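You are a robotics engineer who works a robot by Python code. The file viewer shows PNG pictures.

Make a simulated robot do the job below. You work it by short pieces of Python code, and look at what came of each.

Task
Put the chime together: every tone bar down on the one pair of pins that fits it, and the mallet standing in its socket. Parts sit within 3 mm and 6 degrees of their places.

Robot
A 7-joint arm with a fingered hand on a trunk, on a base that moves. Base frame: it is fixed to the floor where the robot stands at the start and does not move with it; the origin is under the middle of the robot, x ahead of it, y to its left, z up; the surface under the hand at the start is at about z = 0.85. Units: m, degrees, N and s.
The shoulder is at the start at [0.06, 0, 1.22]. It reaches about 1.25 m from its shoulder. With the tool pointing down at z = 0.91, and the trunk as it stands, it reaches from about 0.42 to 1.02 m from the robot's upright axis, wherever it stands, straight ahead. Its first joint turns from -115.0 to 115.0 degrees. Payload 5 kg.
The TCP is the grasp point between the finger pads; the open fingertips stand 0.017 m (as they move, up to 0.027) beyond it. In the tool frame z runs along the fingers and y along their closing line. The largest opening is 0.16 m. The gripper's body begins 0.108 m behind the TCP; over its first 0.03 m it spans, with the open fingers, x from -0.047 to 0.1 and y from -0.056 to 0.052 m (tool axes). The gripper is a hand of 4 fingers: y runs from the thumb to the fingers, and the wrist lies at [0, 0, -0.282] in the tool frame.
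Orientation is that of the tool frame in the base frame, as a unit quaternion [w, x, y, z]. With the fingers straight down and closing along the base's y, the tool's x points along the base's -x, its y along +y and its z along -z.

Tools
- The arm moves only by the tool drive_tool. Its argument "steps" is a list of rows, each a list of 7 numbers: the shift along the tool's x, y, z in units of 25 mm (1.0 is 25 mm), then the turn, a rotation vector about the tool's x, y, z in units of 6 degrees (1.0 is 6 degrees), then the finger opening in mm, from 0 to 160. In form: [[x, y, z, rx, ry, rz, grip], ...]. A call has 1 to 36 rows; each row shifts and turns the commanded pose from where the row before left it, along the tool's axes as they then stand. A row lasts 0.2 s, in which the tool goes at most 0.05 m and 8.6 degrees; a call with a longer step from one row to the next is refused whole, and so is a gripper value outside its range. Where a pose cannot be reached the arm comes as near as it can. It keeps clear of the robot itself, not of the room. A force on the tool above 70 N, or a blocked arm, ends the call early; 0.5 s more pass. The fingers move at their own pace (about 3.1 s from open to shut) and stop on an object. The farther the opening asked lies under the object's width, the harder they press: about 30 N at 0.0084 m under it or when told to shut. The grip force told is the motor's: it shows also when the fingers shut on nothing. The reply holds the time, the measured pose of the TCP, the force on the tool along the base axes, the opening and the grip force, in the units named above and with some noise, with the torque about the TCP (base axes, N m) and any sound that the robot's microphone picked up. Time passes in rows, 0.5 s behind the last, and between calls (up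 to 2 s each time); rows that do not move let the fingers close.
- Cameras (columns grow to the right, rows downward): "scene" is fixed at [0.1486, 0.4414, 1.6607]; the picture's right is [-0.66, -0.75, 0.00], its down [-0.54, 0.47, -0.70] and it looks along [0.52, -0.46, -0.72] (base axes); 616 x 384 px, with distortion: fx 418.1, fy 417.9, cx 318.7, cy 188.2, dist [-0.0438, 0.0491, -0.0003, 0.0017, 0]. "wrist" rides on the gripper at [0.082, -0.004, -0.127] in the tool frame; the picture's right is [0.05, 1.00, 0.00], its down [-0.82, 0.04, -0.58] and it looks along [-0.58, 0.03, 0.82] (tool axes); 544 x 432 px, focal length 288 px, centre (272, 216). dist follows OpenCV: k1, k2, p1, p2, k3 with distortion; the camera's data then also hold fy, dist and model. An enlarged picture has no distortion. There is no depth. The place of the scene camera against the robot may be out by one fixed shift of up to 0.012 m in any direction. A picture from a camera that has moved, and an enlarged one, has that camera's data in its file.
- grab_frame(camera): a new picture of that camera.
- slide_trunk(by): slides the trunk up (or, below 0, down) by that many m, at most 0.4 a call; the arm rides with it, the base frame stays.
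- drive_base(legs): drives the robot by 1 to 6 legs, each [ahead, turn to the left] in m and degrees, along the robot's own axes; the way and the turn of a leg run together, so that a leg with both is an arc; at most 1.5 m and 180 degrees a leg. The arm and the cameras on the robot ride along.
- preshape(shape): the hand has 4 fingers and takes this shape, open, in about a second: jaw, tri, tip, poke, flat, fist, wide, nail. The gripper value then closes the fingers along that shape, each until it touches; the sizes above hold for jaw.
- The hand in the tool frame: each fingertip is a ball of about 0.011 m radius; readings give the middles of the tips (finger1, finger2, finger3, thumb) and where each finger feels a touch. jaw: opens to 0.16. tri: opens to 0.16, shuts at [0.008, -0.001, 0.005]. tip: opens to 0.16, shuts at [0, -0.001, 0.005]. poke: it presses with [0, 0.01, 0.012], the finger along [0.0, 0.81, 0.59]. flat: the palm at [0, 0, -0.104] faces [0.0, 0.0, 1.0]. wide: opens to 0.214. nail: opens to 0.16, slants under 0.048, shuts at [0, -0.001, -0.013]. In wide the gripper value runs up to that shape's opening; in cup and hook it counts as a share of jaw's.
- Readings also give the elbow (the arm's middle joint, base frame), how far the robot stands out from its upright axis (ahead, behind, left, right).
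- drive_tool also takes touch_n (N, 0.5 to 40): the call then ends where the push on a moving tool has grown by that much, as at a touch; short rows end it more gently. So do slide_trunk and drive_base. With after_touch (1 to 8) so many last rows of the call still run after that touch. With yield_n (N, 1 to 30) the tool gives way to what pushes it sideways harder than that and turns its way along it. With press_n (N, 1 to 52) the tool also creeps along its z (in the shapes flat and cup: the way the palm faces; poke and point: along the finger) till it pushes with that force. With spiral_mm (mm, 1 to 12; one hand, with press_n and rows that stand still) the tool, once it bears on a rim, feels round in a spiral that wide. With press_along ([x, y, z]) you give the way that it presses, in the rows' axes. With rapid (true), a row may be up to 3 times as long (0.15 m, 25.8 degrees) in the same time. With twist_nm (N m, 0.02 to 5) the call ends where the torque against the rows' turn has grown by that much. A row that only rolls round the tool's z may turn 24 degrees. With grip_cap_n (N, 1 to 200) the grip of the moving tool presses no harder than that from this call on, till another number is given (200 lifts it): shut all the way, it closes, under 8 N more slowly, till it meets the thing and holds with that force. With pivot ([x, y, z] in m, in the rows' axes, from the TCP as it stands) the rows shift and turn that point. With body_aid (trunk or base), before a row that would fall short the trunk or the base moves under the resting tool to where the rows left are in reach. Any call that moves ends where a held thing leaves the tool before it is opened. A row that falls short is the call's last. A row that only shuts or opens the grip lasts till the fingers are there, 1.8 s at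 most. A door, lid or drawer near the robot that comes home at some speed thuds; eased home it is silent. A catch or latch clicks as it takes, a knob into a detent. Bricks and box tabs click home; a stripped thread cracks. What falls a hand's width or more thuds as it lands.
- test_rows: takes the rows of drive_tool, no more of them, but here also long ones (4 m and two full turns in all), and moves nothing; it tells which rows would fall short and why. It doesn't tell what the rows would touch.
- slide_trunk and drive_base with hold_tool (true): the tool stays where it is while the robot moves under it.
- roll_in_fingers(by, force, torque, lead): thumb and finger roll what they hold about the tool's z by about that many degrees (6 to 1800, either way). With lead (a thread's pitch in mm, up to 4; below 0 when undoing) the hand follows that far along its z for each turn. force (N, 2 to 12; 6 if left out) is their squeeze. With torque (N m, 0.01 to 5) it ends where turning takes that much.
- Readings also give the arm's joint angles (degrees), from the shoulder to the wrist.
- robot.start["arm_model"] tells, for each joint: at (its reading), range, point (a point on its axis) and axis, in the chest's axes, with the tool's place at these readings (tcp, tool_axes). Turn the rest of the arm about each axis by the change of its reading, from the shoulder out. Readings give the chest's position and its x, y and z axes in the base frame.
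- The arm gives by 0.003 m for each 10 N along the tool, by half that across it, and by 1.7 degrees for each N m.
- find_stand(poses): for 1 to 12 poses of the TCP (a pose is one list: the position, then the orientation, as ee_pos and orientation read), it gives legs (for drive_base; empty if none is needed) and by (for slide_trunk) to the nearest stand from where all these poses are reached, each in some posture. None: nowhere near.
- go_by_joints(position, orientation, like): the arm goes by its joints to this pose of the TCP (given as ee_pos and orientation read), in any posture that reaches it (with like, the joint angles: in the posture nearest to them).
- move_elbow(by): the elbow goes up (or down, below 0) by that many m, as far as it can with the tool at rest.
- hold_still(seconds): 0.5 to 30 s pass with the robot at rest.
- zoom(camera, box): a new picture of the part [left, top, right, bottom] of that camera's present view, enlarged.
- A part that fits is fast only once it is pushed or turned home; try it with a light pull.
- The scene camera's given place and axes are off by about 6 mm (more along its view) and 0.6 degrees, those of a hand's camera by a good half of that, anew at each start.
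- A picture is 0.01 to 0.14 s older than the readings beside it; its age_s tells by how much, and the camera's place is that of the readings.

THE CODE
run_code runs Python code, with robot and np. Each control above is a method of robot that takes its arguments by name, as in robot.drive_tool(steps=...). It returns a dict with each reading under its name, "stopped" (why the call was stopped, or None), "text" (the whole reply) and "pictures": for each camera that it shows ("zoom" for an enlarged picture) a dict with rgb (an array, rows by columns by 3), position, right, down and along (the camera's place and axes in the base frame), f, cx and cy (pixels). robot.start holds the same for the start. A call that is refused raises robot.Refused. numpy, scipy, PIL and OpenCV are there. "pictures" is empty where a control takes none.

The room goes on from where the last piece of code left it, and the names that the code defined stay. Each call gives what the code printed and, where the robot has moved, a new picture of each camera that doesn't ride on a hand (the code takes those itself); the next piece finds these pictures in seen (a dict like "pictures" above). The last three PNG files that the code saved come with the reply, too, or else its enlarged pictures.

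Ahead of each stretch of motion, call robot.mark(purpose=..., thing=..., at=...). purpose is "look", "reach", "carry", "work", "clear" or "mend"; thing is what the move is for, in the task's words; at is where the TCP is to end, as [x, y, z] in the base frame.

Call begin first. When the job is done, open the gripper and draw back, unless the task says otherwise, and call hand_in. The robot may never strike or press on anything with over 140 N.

Request:
begin()

```text
The code runs in /workdir/runs/start0.
time_s: 0.0
ee_pos: [0.6588, 0.314, 1.1896]
orientation: [0.0, 0.0, 1.0, -0.001]
contact_force: [0.0, 0.4, 0.5]
moment: [-0.02, 0.0, 0.0]
finger_gap: 0.1599
gripper_force: 0.0
shape: jaw
fingertips: [[0.0304, 0.089, 0.0072], [0.0002, 0.0897, 0.0067], [-0.0305, 0.0901, 0.0074], [0.0002, -0.0924, 0.0036]]
joint angles: [-19.5, 25.4, 10.8, 93.7, -5.3, 61.5, -58.2]
elbow: [0.2975, 0.0917, 1.6538]
trunk travel left (down, up): [-0.575, 0.415]
robot x, y, heading: [0.0028, -0.0032, -0.0]
stands out: [0.724, 0.31, 0.415, 0.35]
chest position: [0.0001, 0.0, 1.22]
chest axes: [[1.0, 0.0, -0.0001], [0.0, 1.0, -0.0002], [0.0001, 0.0002, 1.0]]
at 0 s; pictures: scene
```

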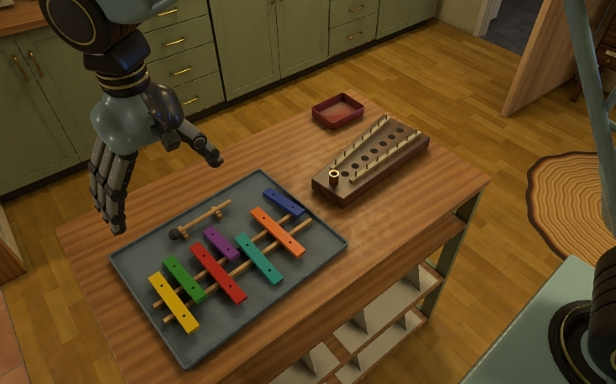

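```python
import numpy as np, cv2
from PIL import Image
print(robot.start.keys())
for k,v in robot.start.items():
    if k not in('pictures','text'): print(k,v)
for k,p in robot.start['pictures'].items():
    print(k,{a:b for a,b in p.items() if a!='rgb'})
z1=robot.zoom(camera='scene',box=[290,90,450,220])
z2=robot.zoom(camera='scene',box=[120,165,340,350])
w=robot.grab_frame(camera='wrist')
for n,r in (('z1',z1),('z2',z2),('w0',w)):
    for k,p in r['pictures'].items():
        print(k,p['rgb'].shape,{a:b for a,b in p.items() if a!='rgb'})
        Image.fromarray(p['rgb']).save(n+'.png')
```

```text
dict_keys(['stopped', 'text', 'time_s', 'ee_pos', 'orientation', 'contact_force', 'moment', 'finger_gap', 'gripper_force', 'shape', 'fingertips', 'joint angles', 'elbow', 'trunk travel left (down, up)', 'robot x, y, heading', 'stands out', 'chest position', 'chest axes', 'pictures', 'arm_model'])
stopped None
time_s 0.0
ee_pos [0.6588, 0.314, 1.1896]
orientation [0.0, 0.0, 1.0, -0.001]
contact_force [0.0, 0.4, 0.5]
moment [-0.02, 0.0, 0.0]
finger_gap 0.1599
gripper_force 0.0
shape jaw
fingertips [[0.0304, 0.089, 0.0072], [0.0002, 0.0897, 0.0067], [-0.0305, 0.0901, 0.0074], [0.0002, -0.0924, 0.0036]]
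joint angles [-19.5, 25.4, 10.8, 93.7, -5.3, 61.5, -58.2]
elbow [0.2975, 0.0917, 1.6538]
trunk travel left (down, up) [-0.575, 0.415]
robot x, y, heading [0.0028, -0.0032, -0.0]
stands out [0.724, 0.31, 0.415, 0.35]
chest position [0.0001, 0.0, 1.22]
chest axes [[1.0, 0.0, -0.0001], [0.0, 1.0, -0.0002], [0.0001, 0.0002, 1.0]]
arm_model {'at': [-19.54, 25.37, 10.8, 93.65, -5.27, 61.48, -58.16], 'range': [[-112.0, 112.0], [-18.0, 155.0], [-147.0, 147.0], [2.0, 147.0], [-164.0, 164.0], [-115.0, 115.0], [-172.0, 172.0]], 'point': [[0.0599, -0.0002, -0.0999], [0.0599, -0.0002, 0.0001], [0.1204, 0.0212, 0.1354], [0.2948, 0.0917, 0.433], [0.4245, 0.1675, 0.4004], [0.6584, 0.3127, 0.2508], [0.6584, 0.3127, 0.1808]], 'axis': [[0.0001, 0.0002, -1.0], [-0.3345, 0.9424, 0.0001], [0.4036, 0.1431, 0.9037], [-0.4881, 0.8691, 0.0804], [0.7466, 0.4634, -0.4774], [-0.5275, 0.8495, -0.0003], [0.0003, -0.0002, -1.0]], 'slides': [False, False, False, False, False, False, False], 'tcp': [0.6585, 0.3127, -0.0309], 'tool_axes': [[-1.0, 0.0, -0.0003], [0.0, 1.0, -0.0002], [0.0003, -0.0002, -1.0]]}
scene {'position': array([0.1486, 0.4414, 1.6607]), 'right': array([-0.66  , -0.7513,  0.    ]), 'down': array([-0.5382,  0.4727, -0.6978]), 'along': array([ 0.5242, -0.4605, -0.7163]), 'f': 418.1, 'cx': 318.7, 'cy': 188.2, 'fy': 417.9, 'dist': array([-0.0438,  0.0491, -0.0003,  0.0017,  0.    ]), 'model': 'radial', 'age_s': 0.092}
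wrist {'position': array([0.5767, 0.3097, 1.3168]), 'right': array([-5.170e-02,  9.987e-01,  4.000e-04]), 'down': array([0.816 , 0.0421, 0.5765]), 'along': array([ 0.5757,  0.0302, -0.8171]), 'f': 287.9, 'cx': 272.0, 'cy': 216.0, 'age_s': 0.045}
zoom (385, 616, 3) {'position': array([0.1486, 0.4414, 1.6607]), 'right': array([-0.66  , -0.7513,  0.    ]), 'down': array([-0.5382,  0.4727, -0.6978]), 'along': array([ 0.5242, -0.4605, -0.7163]), 'f': 1232.4, 'cx': 156.1, 'cy': 290.8, 'age_s': 0.092}
zoom (385, 616, 3) {'position': array([0.1486, 0.4414, 1.6607]), 'right': array([-0.66  , -0.7513,  0.    ]), 'down': array([-0.5382,  0.4727, -0.6978]), 'along': array([ 0.5242, -0.4605, -0.7163]), 'f': 860.0, 'cx': 493.0, 'cy': 48.0, 'age_s': 0.092}
wrist (432, 544, 3) {'position': array([0.5767, 0.3097, 1.3168]), 'right': array([-5.170e-02,  9.987e-01,  4.000e-04]), 'down': array([0.816 , 0.0421, 0.5765]), 'along': array([ 0.5757,  0.0302, -0.8171]), 'f': 287.9, 'cx': 272.0, 'cy': 216.0, 'age_s': 0.045}
at 0 s; pictures: z1.png, z2.png, w0.png
```

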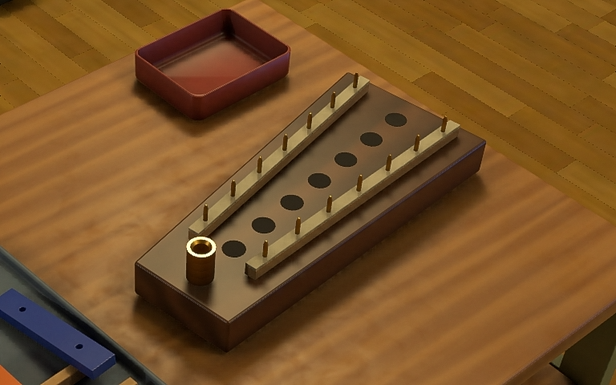

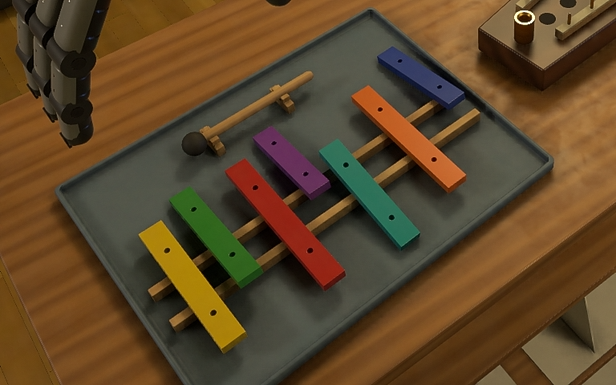

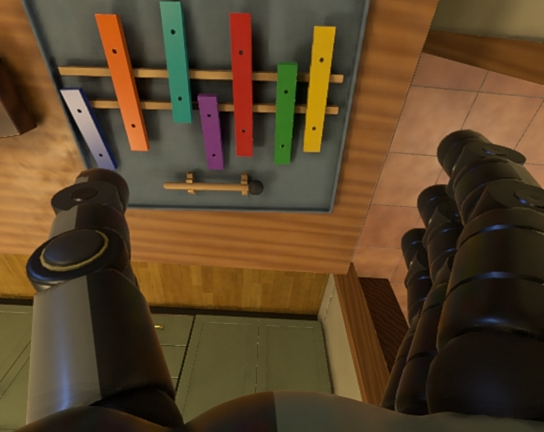

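```python
import pickle
P={}
def zm(name,cam,box,save=True):
    r=robot.zoom(camera=cam,box=box); p=r['pictures']['zoom']; P[name]=p
    if save: Image.fromarray(p['rgb']).save(name+'.png')
    print(name,p['rgb'].shape,p['f'],p['cx'],p['cy'])
    return p
P['w0']=w['pictures']['wrist']; P['z1']=z1['pictures']['zoom']; P['z2']=z2['pictures']['zoom']
zm('a1','scene',[225,180,328,290])
zm('a2','scene',[140,225,260,340])
zm('a3','wrist',[40,0,360,225])
```

```text
a1 (385, 616, 3) 1455.4 455.7 28.4
a2 (385, 616, 3) 1379.6 703.3 -121.9
a3 (432, 544, 3) 489.5 394.4 367.2
at 0 s; pictures: a1.png, a2.png, a3.png
```

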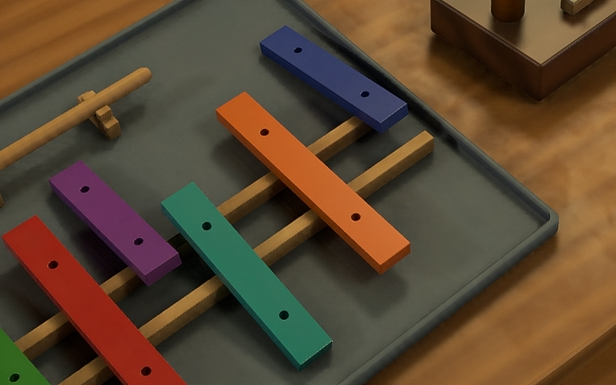

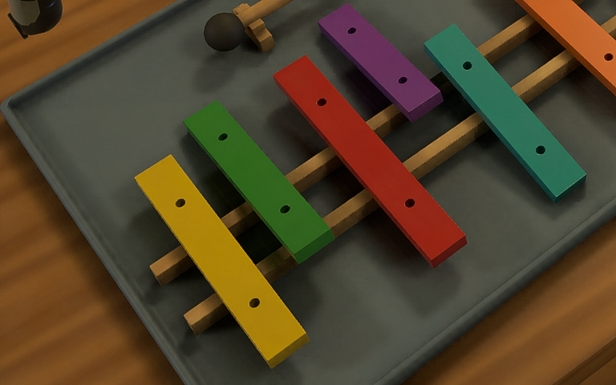

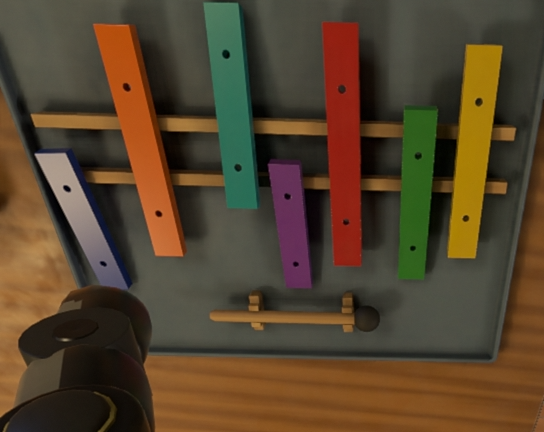

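```python
def ray(p,u,v):
    fy=p.get('fy',p['f'])
    x=(u-p['cx'])/p['f']; y=(v-p['cy'])/fy
    if 'dist' in p and p['dist'] is not None:
        q=cv2.undistortPoints(np.array([[[x,y]]],float),np.eye(3),np.array(p['dist'],float))[0,0]; x,y=q
    d=np.array(p['along'])+x*np.array(p['right'])+y*np.array(p['down'])
    return np.array(p['position'],float),d/np.linalg.norm(d)
def proj(p,X):
    X=np.atleast_2d(X)-np.array(p['position'])
    z=X@np.array(p['along']); x=X@np.array(p['right'])/z; y=X@np.array(p['down'])/z
    if 'dist' in p and p['dist'] is not None:
        k1,k2,p1,p2,k3=p['dist']; r2=x*x+y*y; s=1+k1*r2+k2*r2*r2+k3*r2**3
        x,y=x*s+2*p1*x*y+p2*(r2+2*x*x), y*s+p1*(r2+2*y*y)+2*p2*x*y
    return np.stack([p['cx']+p['f']*x,p['cy']+p.get('fy',p['f'])*y],1)
def tri(rays):
    A=np.zeros((3,3));b=np.zeros(3)
    for o,d in rays:
        M=np.eye(3)-np.outer(d,d);A+=M;b+=M@o
    X=np.linalg.solve(A,b)
    e=[np.linalg.norm(np.cross(X-o,d)) for o,d in rays]
    return X,e
def onz(p,u,v,z):
    o,d=ray(p,u,v); return o+d*(z-o[2])/d[2]
def blob(p,u,v,r=9,dark=True):
    g=p['rgb'].astype(float).max(2)
    for it in range(3):
        u0,v0=int(round(u)),int(round(v))
        s=g[max(v0-r,0):v0+r+1,max(u0-r,0):u0+r+1]
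        yy,xx=np.mgrid[max(v0-r,0):max(v0-r,0)+s.shape[0],max(u0-r,0):max(u0-r,0)+s.shape[1]]
        rr=np.hypot(xx-u,yy-v)
        bg=np.median(s[(rr>r-1.5)&(rr<=r+.5)]); mn=s[rr<r-1].min()
        wgt=np.clip((bg-s)/(bg-mn)*2.0-0.4,0,1)*(rr<r-.5)
        u=(wgt*xx).sum()/wgt.sum(); v=(wgt*yy).sum()/wgt.sum()
    return u,v
# holes: far (greater x) first
H={'blue':[('a1',298,50,103,264),('a1',365,94,67,188)],
'orange':[('a1',264,132,158,213),('a1',356,217,127,87)],
'teal':[('a1',206,226,238,168),('a1',284,315,226,54)],
'purple':[('a1',85,189,296,264),('a1',138,241,287,196)],
'red':[('a2',322,102,346,222),('a2',410,203,342,89)],
'green':[('a2',223,137,413,248),('a2',285,209,418,156)],
'yellow':[('a2',180,203,465,218),('a2',254,303,479,102)]}
HO={}
for k,l in H.items():
    X=[]
    for n,u,v,u2,v2 in l:
        a=blob(P[n],u,v,9); b=blob(P['a3'],u2,v2,7)
        x,e=tri([ray(P[n],*a),ray(P['a3'],*b)]); X.append(x)
        print(k,np.round(a,1),np.round(b,1),np.round(x,4),np.round(e,4))
    d=X[0]-X[1]; HO[k]=X
    print('   sp',np.linalg.norm(d).round(4),'yaw',np.degrees(np.arctan2(d[1],d[0])).round(1),'pitch',np.degrees(np.arcsin(d[2]/np.linalg.norm(d))).round(1))
zm('b1','scene',[310,140,385,205])
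zm('b2','scene',[355,105,435,170])
zm('b3','scene',[160,190,245,250])
```

```text
blue [297.5  49.8] [102.9 263.3] [0.7767 0.0447 0.8839] [0.0008 0.0008]
blue [364.6  93.8] [ 66.6 188.2] [0.7064 0.0375 0.8898] [0.0005 0.0005]
   sp 0.0708 yaw 5.8 pitch -4.8
orange [264.1 131.9] [158.3 213.3] [0.7227 0.1126 0.8932] [0.0001 0.0001]
orange [355.3 216.6] [126.3  86.8] [0.6277 0.1082 0.8883] [0.0004 0.0004]
   sp 0.0952 yaw 2.7 pitch 2.9
teal [206.3 225.6] [237.5 167.3] [0.6799 0.1884 0.8975] [0.001 0.001]
teal [283.5 314.7] [225.6  53.9] [0.603  0.1852 0.8795] [0.0012 0.0012]
   sp 0.079 yaw 2.4 pitch 13.1
purple [ 84.5 188.9] [295.4 263.7] [0.7667 0.2282 0.886 ] [0.0015 0.0015]
purple [138.2 241.1] [286.9 196. ] [0.7029 0.226  0.8911] [0.0015 0.0015]
   sp 0.0641 yaw 2.0 pitch -4.6
red [321.5 101.8] [345.6 221.6] [0.723  0.2763 0.8909] [0.002 0.002]
red [409.5 202.7] [341.4  88.8] [0.6211 0.2733 0.887 ] [0.0018 0.0018]
   sp 0.102 yaw 1.7 pitch 2.2
green [222.6 136.5] [412.4 247.8] [0.7487 0.3377 0.8806] [0.0026 0.0026]
green [284.7 208.8] [417.8 155.5] [0.6654 0.3356 0.8923] [0.0023 0.0023]
   sp 0.0842 yaw 1.5 pitch -7.9
yellow [180.  202.5] [465.4 218. ] [0.7169 0.3825 0.8859] [0.0028 0.0028]
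yellow [254.2 302.5] [478.4 101.6] [0.6253 0.3804 0.8848] [0.0026 0.0026]
   sp 0.0917 yaw 1.3 pitch 0.7
b1 (385, 616, 3) 2472.9 137.4 285.5
b2 (385, 616, 3) 2466.5 -143.1 492.5
b3 (385, 616, 3) 2659.1 1051.6 -11.4
at 0 s; pictures: b1.png, b2.png, b3.png
```

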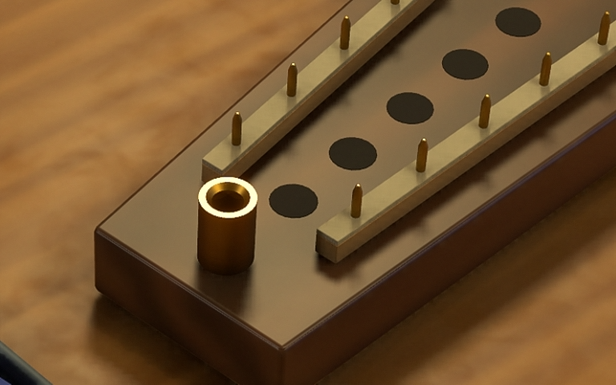

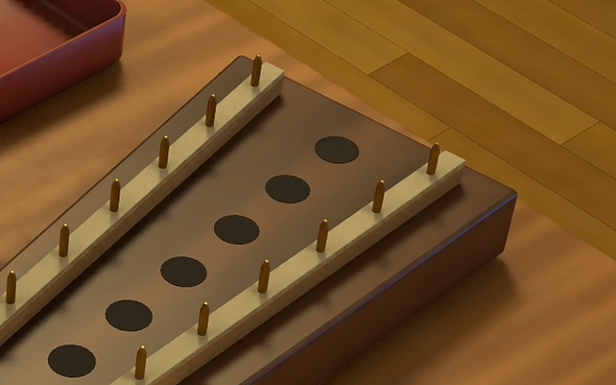

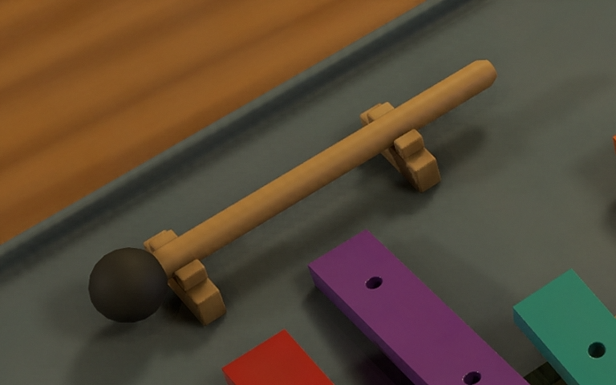

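```python
# table height from tray/table corners seen in both cameras
S0=robot.start['pictures']['scene']; P['s0']=S0
print('table corner',tri([ray(S0,55,229),ray(P['w0'],347,275)]))
print('tray corner',tri([ray(S0,110,256),ray(P['w0'],331,210)]))
zt=0.85
c=onz(P['b1'],281,347,zt+0.03)
for z in (0.85,0.855,0.86):
    b=onz(P['b1'],97,290,z)
    # height of top corner
    o,d=ray(P['b1'],95,231); t=((b-o)[:2]@d[:2])/(d[:2]@d[:2]); print(z,b.round(4),(o+t*d).round(4))
far=[('b1',237,144,237,112),('b1',292,95,293,62),('b1',345,48,346,16),('b2',115,211,116,178),('b2',163,168,165,135),('b2',210,126,212,94),('b2',256,86,258,54)]
near=[('b1',356,217,358,184),('b1',421,171,422,138),('b1',484,126,487,94),('b2',263,292,265,259),('b2',321,251,324,219),('b2',378,212,381,180),('b2',432,174,436,143)]
for z in (0.895,0.905):
  prev=None
  for f,n in zip(far,near):
    a=onz(P[f[0]],f[1],f[2],z); b=onz(P[n[0]],n[1],n[2],z)
    o,d=ray(P[f[0]],f[3],f[4]); t=((a-o)[:2]@d[:2])/(d[:2]@d[:2]); 
    m=(a+b)/2; dd=a-b
    print(a.round(4),b.round(4),'sp',np.linalg.norm(dd).round(4),'yaw',np.degrees(np.arctan2(dd[1],dd[0])).round(1),'h',((o+t*d)[2]-z).round(4),'pitch',None if prev is None else np.linalg.norm(m-prev).round(4)); prev=m
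C={'red':('a2',[(274,73),(305,55),(467,239),(434,259)],[(334,266),(361,265),(358,23),(323,22)]),
'yellow':('a2',[(135,178),(170,155),(308,335),(271,360)],[(448,258),(475,258),(502,46),(467,44)]),
'green':('a2',[(184,119),(217,100),(334,231),(298,253)],[(398,279),(425,279),(438,109),(405,108)]),
'purple':('a1',[(50,179),(81,161),(180,255),(145,276)],[(287,288),(312,288),(301,163),(270,162)]),
'teal':('a1',[(161,202),(193,181),(333,341),(298,363)],[(227,208),(258,208),(238,3),(205,2)]),
'orange':('a1',[(216,108),(246,91),(410,242),(380,265)],[(156,256),(185,256),(132,25),(95,24)]),
'blue':('a1',[(260,42),(286,24),(407,105),(380,124)],[None,(130,288),(70,152),(37,152)])}
for k,(n,a,b) in C.items():
    # scene order: far-left(+y), far-right(-y), near-right, near-left
    bb=[b[1],b[0],b[3],b[2]]
    X=[tri([ray(P[n],*u),ray(P['a3'],*v)])[0] if v else None for u,v in zip(a,bb)]
    print(k,[None if x is None else x.round(4).tolist() for x in X],'L',np.linalg.norm(X[0]-X[3]).round(4),'W',np.linalg.norm(X[2]-X[3]).round(4))
zm('h1','scene',[60,60,260,250])
```

```text
table corner (array([1.06391288, 0.50922013, 0.85281401]), [np.float64(0.002045764771550558), np.float64(0.00204576477155049)])
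tray corner (array([0.87059803, 0.43612816, 0.87697251]), [np.float64(0.0031809668080645817), np.float64(0.003180966808064515)])
0.85 [ 0.7519 -0.064   0.85  ] [ 0.7522 -0.0637  0.8878]
0.855 [ 0.7482 -0.0609  0.855 ] [ 0.7485 -0.0606  0.8926]
0.86 [ 0.7445 -0.0578  0.86  ] [ 0.7448 -0.0575  0.8973]
[ 0.7468 -0.1448  0.895 ] [ 0.6768 -0.1519  0.895 ] sp 0.0704 yaw 5.8 h 0.0196 pitch None
[ 0.7546 -0.1872  0.895 ] [ 0.6786 -0.1951  0.895 ] sp 0.0765 yaw 5.9 h 0.0202 pitch 0.0431
[ 0.7624 -0.2296  0.895 ] [ 0.6806 -0.2388  0.895 ] sp 0.0823 yaw 6.4 h 0.0196 pitch 0.0433
[ 0.7699 -0.2719  0.895 ] [ 0.6818 -0.2814  0.895 ] sp 0.0886 yaw 6.2 h 0.0203 pitch 0.0427
[ 0.7777 -0.3138  0.895 ] [ 0.6836 -0.3245  0.895 ] sp 0.0948 yaw 6.5 h 0.0204 pitch 0.0428
[ 0.7857 -0.3564  0.895 ] [ 0.6847 -0.3676  0.895 ] sp 0.1016 yaw 6.3 h 0.0198 pitch 0.0431
[ 0.7931 -0.399   0.895 ] [ 0.6864 -0.4105  0.895 ] sp 0.1073 yaw 6.2 h 0.0198 pitch 0.043
[ 0.739  -0.1371  0.905 ] [ 0.6699 -0.1441  0.905 ] sp 0.0695 yaw 5.8 h 0.0193 pitch None
[ 0.7467 -0.179   0.905 ] [ 0.6717 -0.1868  0.905 ] sp 0.0755 yaw 5.9 h 0.0199 pitch 0.0425
[ 0.7544 -0.2208  0.905 ] [ 0.6737 -0.2299  0.905 ] sp 0.0812 yaw 6.4 h 0.0194 pitch 0.0428
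[ 0.7617 -0.2626  0.905 ] [ 0.6748 -0.272   0.905 ] sp 0.0874 yaw 6.2 h 0.02 pitch 0.0421
[ 0.7695 -0.3039  0.905 ] [ 0.6766 -0.3145  0.905 ] sp 0.0935 yaw 6.5 h 0.0201 pitch 0.0422
[ 0.7773 -0.346   0.905 ] [ 0.6777 -0.3571  0.905 ] sp 0.1002 yaw 6.3 h 0.0195 pitch 0.0425
[ 0.7847 -0.388   0.905 ] [ 0.6794 -0.3994  0.905 ] sp 0.1059 yaw 6.2 h 0.0196 pitch 0.0424
red [[0.7604, 0.2902, 0.897], [0.7656, 0.2649, 0.89], [0.5798, 0.2592, 0.8797], [0.5789, 0.2843, 0.8851]] L 0.182 W 0.0257
yellow [[0.7546, 0.3965, 0.8838], [0.7558, 0.3713, 0.8839], [0.5881, 0.3665, 0.8808], [0.5878, 0.3916, 0.883]] L 0.1669 W 0.0252
green [[0.7795, 0.3515, 0.88], [0.784, 0.326, 0.8736], [0.6307, 0.3218, 0.8941], [0.6296, 0.3468, 0.8979]] L 0.151 W 0.0253
purple [[0.793, 0.2411, 0.8817], [0.7963, 0.2159, 0.8775], [0.6759, 0.2131, 0.8914], [0.6746, 0.2393, 0.8947]] L 0.1191 W 0.0265
teal [[0.7099, 0.2027, 0.9048], [0.7116, 0.1767, 0.9035], [0.572, 0.1714, 0.8707], [0.5715, 0.1977, 0.8752]] L 0.1416 W 0.0266
orange [[0.7604, 0.1274, 0.8952], [0.764, 0.0993, 0.8899], [0.5891, 0.0942, 0.8864], [0.5884, 0.1202, 0.8857]] L 0.1724 W 0.026
blue [[0.8037, 0.0601, 0.8803], None, [0.6788, 0.0218, 0.8889], [0.6776, 0.0478, 0.8887]] L 0.1269 W 0.026
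h1 (385, 616, 3) 837.0 629.2 259.5
at 0 s; pictures: h1.png
```

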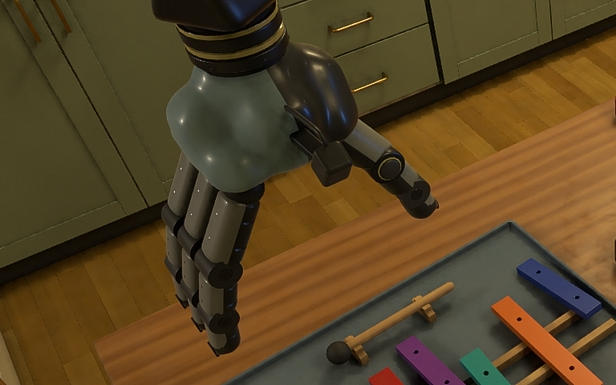

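```python
zm('c1','wrist',[215,5,365,180])
zm('c2','wrist',[30,50,150,185])
zm('c3','scene',[250,175,325,240])
```

```text
c1 (432, 544, 3) 710.8 227.6 520.9
c2 (432, 544, 3) 921.4 854.4 531.2
c3 (385, 616, 3) 2469.7 492.7 78.2
at 0 s; pictures: c1.png, c2.png, c3.png
```

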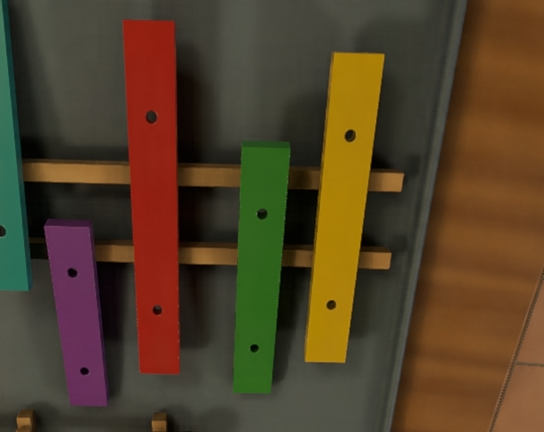

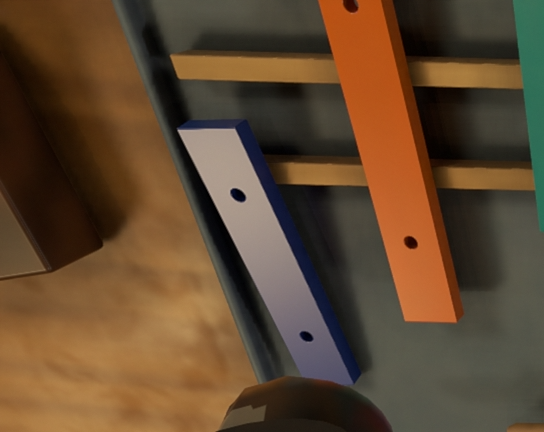

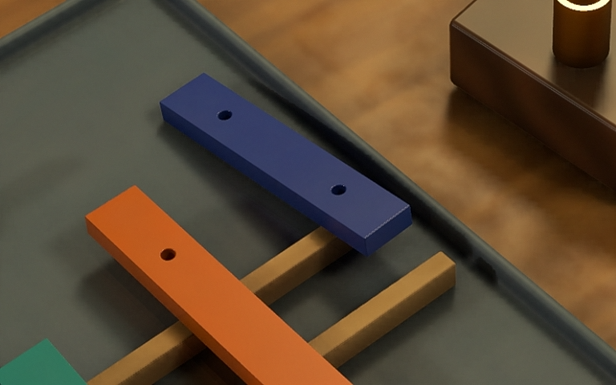

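```python
from scipy.spatial.transform import Rotation as Rot, Slerp
def Rq(q): return Rot.from_quat([q[1],q[2],q[3],q[0]]).as_matrix()
R0=np.array([[-1,0,0],[0,1,0],[0,0,-1.]])
def Rd(yaw=0,pitch=0,roll=0):
    # yaw about base z; pitch>0: far (+x) end up
    return Rot.from_euler('ZYX',[yaw,-pitch,roll],degrees=True).as_matrix()@R0
ST={'r':robot.start}
def pose(r=None):
    r=r or ST['r']; return np.array(r['ee_pos'],float),Rq(r['orientation'])
def ypr(R):
    a=Rot.from_matrix(R@R0.T).as_euler('ZYX',degrees=True); return np.array([a[0],-a[1],a[2]])
def show(r):
    p,R=pose(r); print('t',r['time_s'],'p',p.round(4),'ypr',ypr(R).round(2),'F',r['contact_force'],'M',r['moment'],'gap',r['finger_gap'],'gf',r['gripper_force'],'stop',r['stopped'])
def rows_from(poses,grips,start=None):
    p,R=start or pose(); rows=[]
    for (q,S),g in zip(poses,grips):
        rows.append([*(R.T@(q-p)/0.025),*(np.degrees(Rot.from_matrix(R.T@S).as_rotvec())/6),float(g)]); p,R=q,S
    return [[float(x) for x in r] for r in rows]
def ease(n):
    t=np.arange(1,n+1)/n; return 0.5*t+0.5*(0.5-0.5*np.cos(np.pi*t))
def path(pts,R1,g0,g1,v=0.035,wmax=6,nmin=2,start=None,rfrac=1.0):
    # smooth (Bezier) path through control points pts, ends at pts[-1]
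    p,R=start or pose(); cp=np.array([p]+[np.array(x,float) for x in pts])
    from scipy.special import comb
    tt=np.linspace(0,1,400); m=len(cp)-1
    B=sum(comb(m,i)*(tt**i*(1-tt)**(m-i))[:,None]*cp[i] for i in range(m+1))
    s=np.r_[0,np.cumsum(np.linalg.norm(np.diff(B,axis=0),axis=1))]
    rv=Rot.from_matrix(R1@R.T).as_rotvec()
    n=int(max(nmin,np.ceil(s[-1]/v),np.ceil(np.degrees(np.linalg.norm(rv))/wmax/rfrac)))
    e=ease(n); out=[]
    for f in e:
        q=np.array([np.interp(f*s[-1],s,B[:,k]) for k in range(3)]) if s[-1]>1e-9 else p
        out.append((q,Rot.from_rotvec(rv*min(1,f/rfrac)).as_matrix()@R))
    return out,[g1]*n
def go(pts,R1,g,v=0.035,nmin=2,rfrac=1.0,**kw):
    po,gr=path(pts,R1,g,g,v=v,nmin=nmin,rfrac=rfrac)
    r=robot.drive_tool(steps=rows_from(po,gr),**kw); ST['r']=r; show(r); return r
V={}
def snap(name,boxes=(),save=True):
    r=robot.grab_frame(camera='wrist'); p=r['pictures']['wrist']; P[name]=p
    V[name]={'pose':pose(),'tips':ST['r'].get('fingertips'),'r':ST['r']}
    if save: Image.fromarray(p['rgb']).save(name+'.png')
    return r
robot.mark(purpose='reach',thing='teal tone bar',at=[0.628,0.187,0.882])
r=robot.preshape(shape='tip'); ST['r']=r; print(r['text'])
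r=go([[0.645,0.24,1.07]],Rd(1,4),60)
print(r['text'])
rr=snap('w1'); print(rr['text'],rr.keys())
```

```text
time_s: 0.9
ee_pos: [0.6589, 0.314, 1.1896]
orientation: [0.0, 0.0, 1.0, -0.001]
contact_force: [0.1, -0.2, -0.5]
moment: [0.01, -0.02, -0.03]
finger_gap: 0.1599
gripper_force: 0.0
shape: tip
fingertips: [[0.0295, 0.1241, -0.0139], [0.0002, 0.0897, 0.0067], [-0.0304, 0.1227, -0.0143], [0.0003, -0.0929, 0.0034]]
joint angles: [-19.5, 25.4, 10.8, 93.7, -5.3, 61.5, -58.2]
elbow: [0.2975, 0.0917, 1.6538]
trunk travel left (down, up): [-0.575, 0.415]
robot x, y, heading: [0.0028, -0.0032, -0.0]
stands out: [0.724, 0.31, 0.452, 0.35]
chest position: [0.0001, 0.0, 1.22]
chest axes: [[1.0, 0.0, -0.0001], [0.0, 1.0, -0.0002], [0.0001, 0.0002, 1.0]]
t 2.4 p [0.6441 0.239  1.0696] ypr [1.03 4.01 0.19] F [-0.3, -0.5, 0.0] M [-0.02, 0.02, 0.0] gap 0.0926 gf 0.0 stop None
time_s: 2.4
ee_pos: [0.6441, 0.239, 1.0696]
orientation: [0.035, -0.009, 0.999, 0.002]
contact_force: [-0.3, -0.5, 0.0]
moment: [-0.02, 0.02, 0.0]
finger_gap: 0.0926
gripper_force: 0.0
shape: tip
fingertips: [[0.0295, 0.1241, -0.0139], [0.0005, 0.0489, 0.0057], [-0.0304, 0.1227, -0.0143], [-0.0008, -0.064, 0.0036]]
joint angles: [-15.4, 26.4, 9.2, 109.4, -8.2, 41.1, -61.4]
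elbow: [0.3076, 0.0769, 1.647]
joints allow a turn about the tool's z of: [290.0, -160.0]
trunk travel left (down, up): [-0.575, 0.415]
robot x, y, heading: [0.0028, -0.0032, -0.0]
stands out: [0.693, 0.31, 0.378, 0.35]
chest position: [0.0002, 0.0, 1.22]
chest axes: [[1.0, 0.0001, -0.0002], [-0.0001, 1.0, -0.0002], [0.0002, 0.0002, 1.0]]
taken dict_keys(['stopped', 'text', 'taken', 'pictures'])
at 2 s; pictures: scene, w1.png
```

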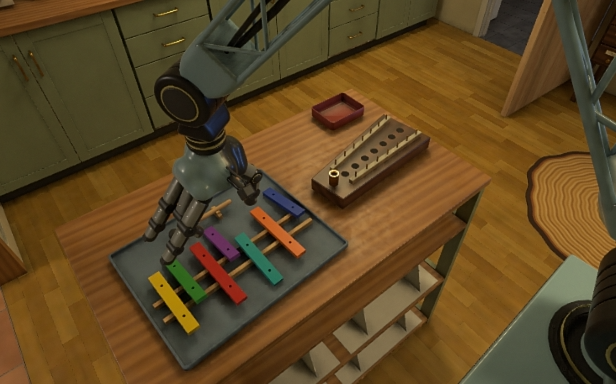

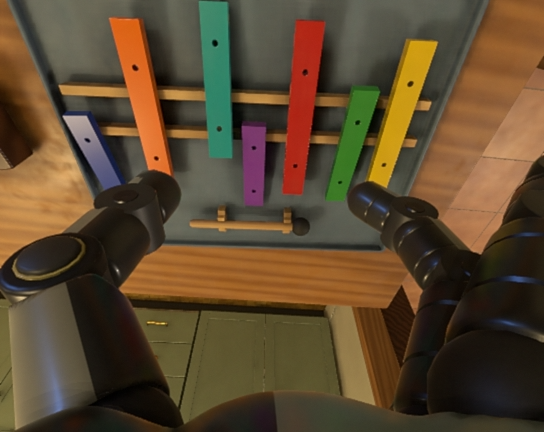

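```python
print(rr['taken'])
from scipy import ndimage as ndi
def zoom_at(cam,X,p0,half=45):
    u,v=proj(p0,X)[0]; Hh,Ww=p0['rgb'].shape[:2]
    if not(3<u<Ww-3 and 3<v<Hh-3): return None
    hw=half if cam=='wrist' else half*Ww/544; hh=hw*Hh/Ww
    u=np.clip(u,hw,Ww-hw); v=np.clip(v,hh,Hh-hh)
    return robot.zoom(camera=cam,box=[float(u-hw),float(v-hh),float(u+hw),float(v+hh)])['pictures']['zoom']
def find_hole(p,X,rad=0.0033,search=0.009):
    u,v=proj(p,X)[0]; dist=np.linalg.norm(X-p['position']); s=p['f']/((X-p['position'])@p['along'])
    img=cv2.GaussianBlur(p['rgb'].astype(np.float32),(0,0),1.0); g=img.max(2); r=rad*s
    dog=cv2.GaussianBlur(g,(0,0),r*1.3)-cv2.GaussianBlur(g,(0,0),r*0.6)
    k=cv2.getStructuringElement(cv2.MORPH_ELLIPSE,(int(r*1.6)*2+1,)*2)
    bh=cv2.morphologyEx(g,cv2.MORPH_BLACKHAT,k); sc=cv2.GaussianBlur(bh,(0,0),r*0.6)
    yy,xx=np.mgrid[:g.shape[0],:g.shape[1]]
    sc[np.hypot(xx-u,yy-v)>search*s]=-1
    v0,u0=np.unravel_index(sc.argmax(),sc.shape); c=np.array([u0,v0],float)
    for it in range(2):
        an=np.linspace(0,2*np.pi,60,endpoint=False); rs=np.arange(0,2.1*r,0.25); pts=[]
        for a in an:
            xs=c[0]+rs*np.cos(a); ys=c[1]+rs*np.sin(a)
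            pr=ndi.map_coordinates(g,[ys,xs],order=1,mode='nearest')
            bg=np.median(pr[rs>1.65*r]); d=np.abs(pr-bg)
            inner=np.percentile(d[rs<1.3*r],80)
            i=np.where((d>0.4*inner)&(rs<1.7*r))[0]
            if len(i)==0: continue
            i=i[-1]; gr=np.abs(np.gradient(pr)); lo=max(i-8,1); hi=min(i+8,len(rs)-1); j=lo+gr[lo:hi].argmax()
            pts.append((xs[j],ys[j]))
        pts=np.array(pts,np.float32)
        for _ in range(3):
            e=cv2.fitEllipse(pts); th=np.radians(e[2]); q=(pts-e[0])@np.array([[np.cos(th),-np.sin(th)],[np.sin(th),np.cos(th)]])
            res=(np.hypot(q[:,0]/e[1][0]*2,q[:,1]/e[1][1]*2)-1)*r
            keep=np.abs(res)<max(2*res.std(),0.3); pts=pts[keep]
        c=np.array(e[0])
    return c+0.5,e,res.std(),max(e[1])/s
OBS=[]  # (view, key, pic, uv)
def light(p): return {k:v for k,v in p.items() if k!='rgb'}
def tile(p,e,n=90):
    im=p['rgb'].copy(); cv2.ellipse(im,e,(255,255,255),1)
    r=int(max(e[1])*1.3)+4; pad=cv2.copyMakeBorder(im,r,r,r,r,cv2.BORDER_CONSTANT); u,v=int(e[0][0]),int(e[0][1])
    return cv2.resize(pad[max(v,0):max(v,0)+2*r,max(u,0):max(u,0)+2*r],(n,n))
def sheet(ts,name,cols=7):
    while len(ts)%cols: ts.append(np.zeros_like(ts[0]))
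    Image.fromarray(np.vstack([np.hstack(ts[i:i+cols]) for i in range(0,len(ts),cols)])).save(name+'.png')
def measure_holes(cam,view,keys,pts,search=0.009):
    p0=robot.grab_frame(camera=cam)['pictures'][cam]; ts=[]; out=[]
    for k in keys:
        p=zoom_at(cam,pts[k],p0)
        if p is None: continue
        try: c,e,sd,dia=find_hole(p,pts[k],search=search)
        except Exception as ex: print(k,'fail'); continue
        out.append((view,k,light(p),c)); ts.append(tile(p,e)); print(k,'off px',(c-proj(p,pts[k])[0]).round(1),'sd',round(float(sd),2),'dia',round(dia*1000,2),p['position'])
    return out,ts
PT={(k,i):HO[k][i] for k in HO for i in (0,1)}
o1,t1=measure_holes('wrist','w1',list(PT),PT)
o2,t2=measure_holes('scene','s',list(PT),PT)
sheet(t1+t2,'sheet')
snap('w1b')
```

```text
('blue', 0) off px [ -5.2 -13.4] sd 0.36 dia 6.77 [0.5544 0.2326 1.1909]
('blue', 1) off px [-5.1 -9. ] sd 0.32 dia 7.85 [0.5544 0.2326 1.1909]
('orange', 0) off px [-11.8 -11.5] sd 0.3 dia 6.49 [0.5544 0.2326 1.1909]
('orange', 1) off px [-11.9  -4.4] sd 0.21 dia 7.28 [0.5544 0.2326 1.1909]
('teal', 0) off px [-19.6  -9.7] sd 0.22 dia 6.18 [0.5544 0.2326 1.1909]
('teal', 1) off px [-20.1  -3.3] sd 0.22 dia 7.05 [0.5544 0.2326 1.1909]
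('purple', 0) off px [-23.6 -16.1] sd 0.25 dia 5.77 [0.5544 0.2326 1.1909]
('purple', 1) off px [-22.4 -11.6] sd 0.22 dia 5.94 [0.5544 0.2326 1.1909]
('red', 0) off px [-25.1 -13.2] sd 0.24 dia 5.96 [0.5544 0.2326 1.1909]
('red', 1) off px [-25.8  -6.4] sd 0.2 dia 6.68 [0.5544 0.2326 1.1909]
('green', 0) off px [-23.5  -8.3] sd 1.58 dia 7.54 [0.5544 0.2326 1.1909]
('green', 1) off px [-26.9 -10.6] sd 0.19 dia 6.58 [0.5544 0.2326 1.1909]
('yellow', 0) off px [-24.2 -12.2] sd 0.25 dia 6.66 [0.5544 0.2326 1.1909]
('yellow', 1) off px [-28.  -9.] sd 0.28 dia 7.28 [0.5544 0.2326 1.1909]
('blue', 0) off px [ 1.3 -0.9] sd 0.24 dia 5.87 [0.1486 0.4414 1.6607]
('blue', 1) off px [ 1.2 -0.4] sd 0.22 dia 6.01 [0.1486 0.4414 1.6607]
('orange', 0) off px [0.7 1. ] sd 0.23 dia 5.98 [0.1486 0.4414 1.6607]
('orange', 1) off px [-0.1  1.6] sd 0.21 dia 6.13 [0.1486 0.4414 1.6607]
('teal', 0) off px [-1.4  2.6] sd 0.21 dia 6.2 [0.1486 0.4414 1.6607]
('teal', 1) off px [-2.   2.7] sd 0.16 dia 6.14 [0.1486 0.4414 1.6607]
('purple', 0) off px [-3.   2.2] sd 0.29 dia 6.09 [0.1486 0.4414 1.6607]
('purple', 1) off px [-2.8  2.7] sd 0.29 dia 6.04 [0.1486 0.4414 1.6607]
('red', 0) off px [-4.6  2.2] sd 0.2 dia 6.23 [0.1486 0.4414 1.6607]
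('red', 1) off px [-4.2  2.9] sd 0.27 dia 6.33 [0.1486 0.4414 1.6607]
('green', 0) off px [-6.6  1.2] sd 0.25 dia 6.28 [0.1486 0.4414 1.6607]
('green', 1) off px [-6.3  2.1] sd 0.22 dia 6.38 [0.1486 0.4414 1.6607]
('yellow', 0) off px [-7.9  0.6] sd 0.2 dia 6.67 [0.1486 0.4414 1.6607]
('yellow', 1) off px [-7.4  2.2] sd 0.18 dia 6.59 [0.1486 0.4414 1.6607]
at 3 s; pictures: sheet.png, w1b.png
```

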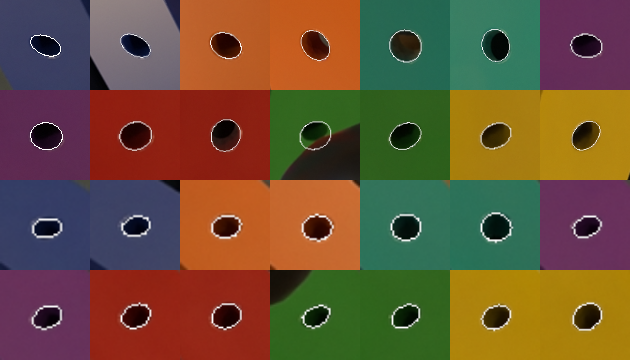

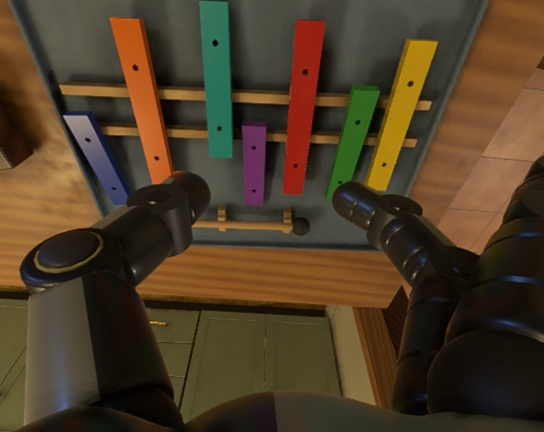

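```python
OBS=[o for o in o1 if o[1]!=('green',0)]+o2
ts=[]
for k in PT:
    c,e,sd,dia=find_hole(P['a3'],PT[k],search=0.006); OBS.append(('w0',k,light(P['a3']),c)); ts.append(tile(P['a3'],e))
for k in PT:
    rs=[ray(o[2],*o[3]) for o in OBS if o[1]==k and o[0]!='s']
    if len(rs)>1: x,e=tri(rs); print(k,x.round(4),np.round(e,4))
r=go([[0.625,0.195,1.02],[0.617,0.186,0.955]],Rd(2,10,2),46)
print(r['fingertips'])
snap('w2')
```

```text
('blue', 0) [0.7843 0.0355 0.868 ] [0.0007 0.0007]
('blue', 1) [0.7103 0.0305 0.8784] [0.0006 0.0006]
('orange', 0) [0.7289 0.1049 0.8774] [0.0006 0.0006]
('orange', 1) [0.6294 0.1026 0.878 ] [0.0005 0.0005]
('teal', 0) [0.684  0.1832 0.8834] [0.0005 0.0005]
('teal', 1) [0.6043 0.1804 0.867 ] [0.0005 0.0005]
('purple', 0) [0.7755 0.2229 0.8671] [0.0005 0.0005]
('purple', 1) [0.708  0.2215 0.8757] [0.0005 0.0005]
('red', 0) [0.7286 0.2733 0.8755] [0.0004 0.0004]
('red', 1) [0.6225 0.2705 0.8759] [0.0004 0.0004]
('green', 1) [0.6674 0.3342 0.8815] [0.0004 0.0004]
('yellow', 0) [0.7196 0.3821 0.8755] [0.0006 0.0006]
('yellow', 1) [0.6259 0.3798 0.8754] [0.0005 0.0005]
t 4.3 p [0.6162 0.185  0.954 ] ypr [1.79 9.9  1.92] F [0.3, -1.4, 0.3] M [-0.01, -0.01, 0.0] gap 0.0465 gf 0.1 stop None
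[[0.0301, 0.1231, -0.0134], [0.0005, 0.0326, 0.0063], [-0.03, 0.1227, -0.0133], [-0.0002, -0.0357, 0.004]]
at 4 s; pictures: scene, w2.png
```

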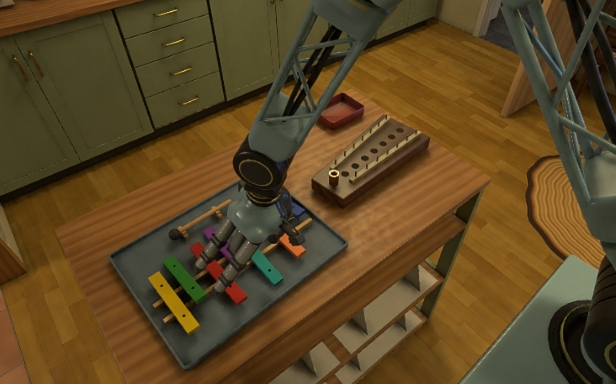

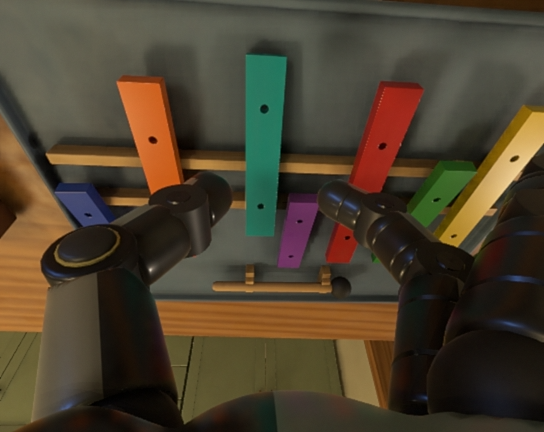

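```python
for k in PT:
    rs=[ray(o[2],*o[3]) for o in OBS if o[1]==k and o[0]!='s']
    if len(rs)>1: PT[k]=tri(rs)[0]
PT[('green',0)]=np.array([0.754,0.336,0.866])
keys=[('blue',1),('orange',1),('teal',0),('teal',1),('purple',0),('purple',1),('red',0),('red',1),('green',1),('yellow',0),('yellow',1)]
o3,t3=measure_holes('wrist','w2',keys,PT,search=0.006)
sheet(t3,'sheet')
OBS+=o3
from scipy.optimize import least_squares
def Rc(p): 
    M=np.stack([p['right'],p['down'],p['along']],1); U,_,Vt=np.linalg.svd(M); return U@Vt
CAL={'w':np.zeros(6),'s':np.zeros(6)}
def iss(p): return abs(p['position'][2]-1.6607)<1e-3 and abs(p['position'][0]-0.1486)<1e-3
def fix(p,cal=None,dv=None):
    cal=cal or CAL
    if p.get('fixed'): return p
    c=cal['s'] if iss(p) else cal['w']; R=Rc(p); q=dict(p)
    q['position']=np.array(p['position'])+R@c[:3]; R2=R@Rot.from_rotvec(c[3:]).as_matrix()
    if dv is not None: q['position']=q['position']+dv[:3]; R2=Rot.from_rotvec(dv[3:]).as_matrix()@R2
    q['right'],q['down'],q['along']=R2.T; q['fixed']=True; return q
def BA(OBS,PT,extra=None,verbose=True):
    keys=sorted({o[1] for o in OBS},key=str); views=sorted({o[0] for o in OBS if o[0]!='s'})
    x0=np.r_[CAL['w'],CAL['s'],np.zeros(6*len(views)),np.concatenate([PT[k] for k in keys])]
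    n0=12+6*len(views)
    def un(x): return {'w':x[:6],'s':x[6:12]},{v:x[12+6*i:18+6*i] for i,v in enumerate(views)},{k:x[n0+3*i:n0+3*i+3] for i,k in enumerate(keys)}
    def f(x):
        cal,dv,pt=un(x); res=[]; cache={}
        for v,k,p,c in OBS:
            ck=(v,tuple(p['position']))
            if ck not in cache: cache[ck]=fix(p,cal,dv.get(v))
            q=cache[ck]; d=pt[k]-q['position']; z=d@q['along']
            res+= [((d@q['right'])/z-(c[0]-p['cx'])/p['f'])/0.0004,((d@q['down'])/z-(c[1]-p['cy'])/p['f'])/0.0004]
        res=list(res)+list(cal['w'][:3]/0.003)+list(cal['w'][3:]/0.005)+list(cal['s'][:3]/0.009)+list(cal['s'][3:]/0.009)
        for v in views: res+=list(dv[v][:3]/0.0002)+list(dv[v][3:]/0.0006)
        if extra: res+=list(extra(cal,pt))
        return np.array(res)
    s=least_squares(f,x0,loss='soft_l1',f_scale=2,x_scale=0.001); cal,dv,pt=un(s.x)
    sd=np.sqrt(np.diag(np.linalg.inv(s.jac.T@s.jac)))
    if verbose:
        print('rms',np.sqrt(np.mean(s.fun[:2*len(OBS)]**2)).round(2))
        print('w',(cal['w'][:3]*1000).round(2),np.degrees(cal['w'][3:]).round(3),'sd',(sd[:3]*1000).round(2),np.degrees(sd[3:6]).round(3))
        print('s',(cal['s'][:3]*1000).round(2),np.degrees(cal['s'][3:]).round(3))
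        for v in views: print(v,(dv[v][:3]*1000).round(2),np.degrees(dv[v][3:]).round(3))
        for i,o in enumerate(OBS):
            if np.abs(s.fun[2*i:2*i+2]).max()>3.5: print('outlier',o[0],o[1],s.fun[2*i:2*i+2].round(1))
    return cal,dv,pt
cal,dv,pt=BA(OBS,PT)
def barinfo(pt):
  for k in HO:
    a,b=pt[(k,0)],pt[(k,1)]; d=a-b
    print(k,((a+b)/2).round(4),'sp',np.linalg.norm(d).round(4),'yaw',np.degrees(np.arctan2(d[1],d[0])).round(2),'pitch',np.degrees(np.arcsin(d[2]/np.linalg.norm(d))).round(2))
barinfo(pt)
zm('f1','wrist',[170,135,390,255])
```

```text
('blue', 1) off px [-7.   4.8] sd 0.42 dia 7.36 [0.5136 0.1739 1.0653]
('orange', 1) off px [-3.   5.7] sd 0.38 dia 6.9 [0.5136 0.1739 1.0653]
('teal', 0) off px [ 1.4 10.8] sd 0.21 dia 6.27 [0.5136 0.1739 1.0653]
('teal', 1) off px [ 6.8 14.9] sd 0.29 dia 6.58 [0.5136 0.1739 1.0653]
('purple', 0) off px [0.9 9.5] sd 0.57 dia 6.08 [0.5136 0.1739 1.0653]
('purple', 1) off px [ 3.6 12.4] sd 0.31 dia 6.2 [0.5136 0.1739 1.0653]
('red', 0) off px [12.4 12. ] sd 1.26 dia 9.55 [0.5136 0.1739 1.0653]
('red', 1) off px [ 9.4 13.3] sd 0.26 dia 7.0 [0.5136 0.1739 1.0653]
('green', 1) off px [ 9.9 14.6] sd 0.5 dia 7.38 [0.5136 0.1739 1.0653]
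('yellow', 0) off px [ 7.8 15.1] sd 0.36 dia 7.22 [0.5136 0.1739 1.0653]
('yellow', 1) off px [16.  16.8] sd 0.28 dia 8.69 [0.5136 0.1739 1.0653]
rms 0.85
w [-0.6  -1.8  -2.38] [ 0.036 -0.106 -0.008] sd [2.86 2.78 2.9 ] [0.151 0.168 0.164]
s [ 3.27 -0.92  3.91] [-0.169  0.147 -0.273]
w0 [ 0.1  -0.15 -0.11] [-0.047 -0.022 -0.044]
w1 [-0.19  0.2   0.44] [0.044 0.006 0.005]
w2 [ 0.07 -0.04 -0.21] [-0.007  0.015  0.039]
outlier w2 ('red', 0) [-7.2  1.4]
blue [0.744  0.0313 0.8746] sp 0.0751 yaw 3.8 pitch -8.11
orange [0.6756 0.1026 0.8798] sp 0.0993 yaw 1.26 pitch -0.42
teal [0.6405 0.181  0.8793] sp 0.0807 yaw 1.65 pitch 10.3
purple [0.7376 0.2209 0.8747] sp 0.0681 yaw 1.0 pitch -7.94
red [0.6714 0.2704 0.8798] sp 0.105 yaw 1.51 pitch -0.1
green [0.7064 0.3331 0.8783] sp 0.0868 yaw 1.39 pitch -9.43
yellow [0.6689 0.3782 0.8798] sp 0.093 yaw 1.38 pitch -0.22
f1 (432, 544, 3) 712.0 252.2 267.9
at 4 s; pictures: sheet.png, f1.png
```

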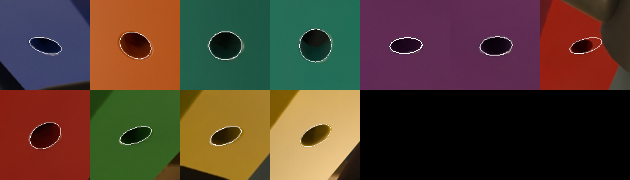

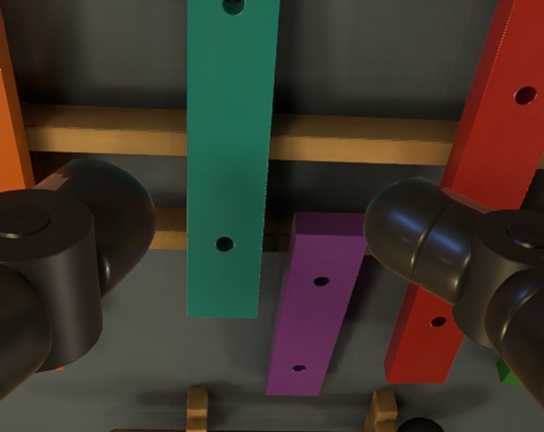

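```python
OBS=[o for o in OBS if not(o[0]=='w2' and o[1]==('red',0))]
cal,dv,pt=BA(OBS,PT,verbose=False); CAL.update(cal); PT.update(pt)
r=ST['r']; p_,R_=pose(); c=P['w2']
print('mount',R_.T@(c['position']-p_)); print(R_.T@Rc(c))
tips=np.array(r['fingertips'])
def sphere_outline(p,C,rad):
    d=C-p['position']; D=np.linalg.norm(d); d/=D; a=np.cross(d,[0,1,0.3]); a/=np.linalg.norm(a); b=np.cross(d,a)
    t=np.linspace(0,2*np.pi,120); s=rad/D; cs=np.sqrt(1-s*s)
    return proj(p,p['position']+(cs*d+s*(np.cos(t)[:,None]*a+np.sin(t)[:,None]*b)))
ims=[]
for i,nm in ((3,'th'),(1,'fi')):
    C=p_+R_@tips[i]; p=zoom_at('wrist',C,c,45); P[nm+'2']=p
    im=np.clip((p['rgb']/255.)**0.6*255,0,255).astype(np.uint8).copy()
    for q in sphere_outline(p,C,0.011): cv2.circle(im,(int(q[0]),int(q[1])),1,(255,0,0),-1)
    for q in sphere_outline(fix(p),C,0.011): cv2.circle(im,(int(q[0]),int(q[1])),1,(0,255,0),-1)
    ims.append(im)
Image.fromarray(np.hstack(ims)).save('tips.png')
zm('f2','scene',[160,170,310,300])
```

```text
mount [ 0.08222993 -0.00362915 -0.1275254 ]
[[ 5.04252369e-02 -8.13590243e-01 -5.79247971e-01]
 [ 9.98727774e-01  4.12859495e-02  2.89534704e-02]
 [ 3.58541463e-04 -5.79971022e-01  8.14637026e-01]]
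f2 (385, 616, 3) 1226.9 555.7 53.6
at 4 s; pictures: tips.png, f2.png
```

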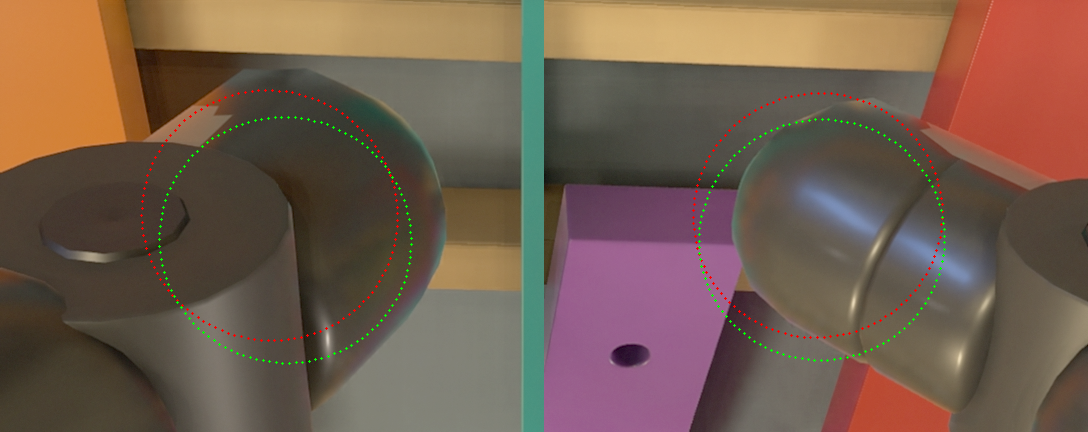

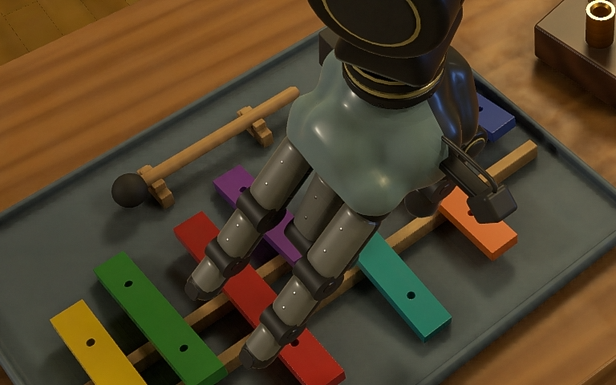

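```python
def up(p,box,s=6,g=0.6):
    l,t,r_,b=box; im=cv2.resize(p['rgb'][t:b,l:r_],None,fx=s,fy=s,interpolation=cv2.INTER_CUBIC)
    q=dict(p); q['rgb']=im; q['f']=p['f']*s; q['cx']=(p['cx']-l)*s; q['cy']=(p['cy']-t)*s; return q
def gam(im,g=0.6): return np.clip((im/255.)**g*255,0,255).astype(np.uint8).copy()
CAL['w'][:2]=[-0.003,-0.0006]
MT=np.array([0.0822,-0.0036,-0.1275])
ims=[]
p0,Rr=pose(robot.start); t0=np.array(robot.start['fingertips'])
for i,box in ((3,[60,150,150,222]),(0,[420,112,510,184]),(1,[395,165,485,237])):
    q=up(P['w0'],box); im=gam(q['rgb'])
    for x in sphere_outline(fix(q),p0+Rr@t0[i],0.011): cv2.circle(im,(int(x[0]),int(x[1])),1,(0,255,0),-1)
    ims.append(cv2.copyMakeBorder(im,0,0,0,4,cv2.BORDER_CONSTANT))
for i in (3,1,0):
    C=p_+R_@tips[i]; q=zoom_at('wrist',C,P['w2'],45); im=gam(q['rgb'])
    for x in sphere_outline(fix(q),C,0.011): cv2.circle(im,(int(x[0]),int(x[1])),1,(0,255,0),-1)
    ims.append(im)
sheet(ims,'tips',3)
```

```text
Traceback (most recent call last):
  File "code11", line 15, in <module>
    C=p_+R_@tips[i]; q=zoom_at('wrist',C,P['w2'],45); im=gam(q['rgb'])
                                                             ~^^^^^^^
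TypeError: 'NoneType' object is not subscriptable
at 4 s; pictures: 069_zoom.png, 070_zoom.png
```

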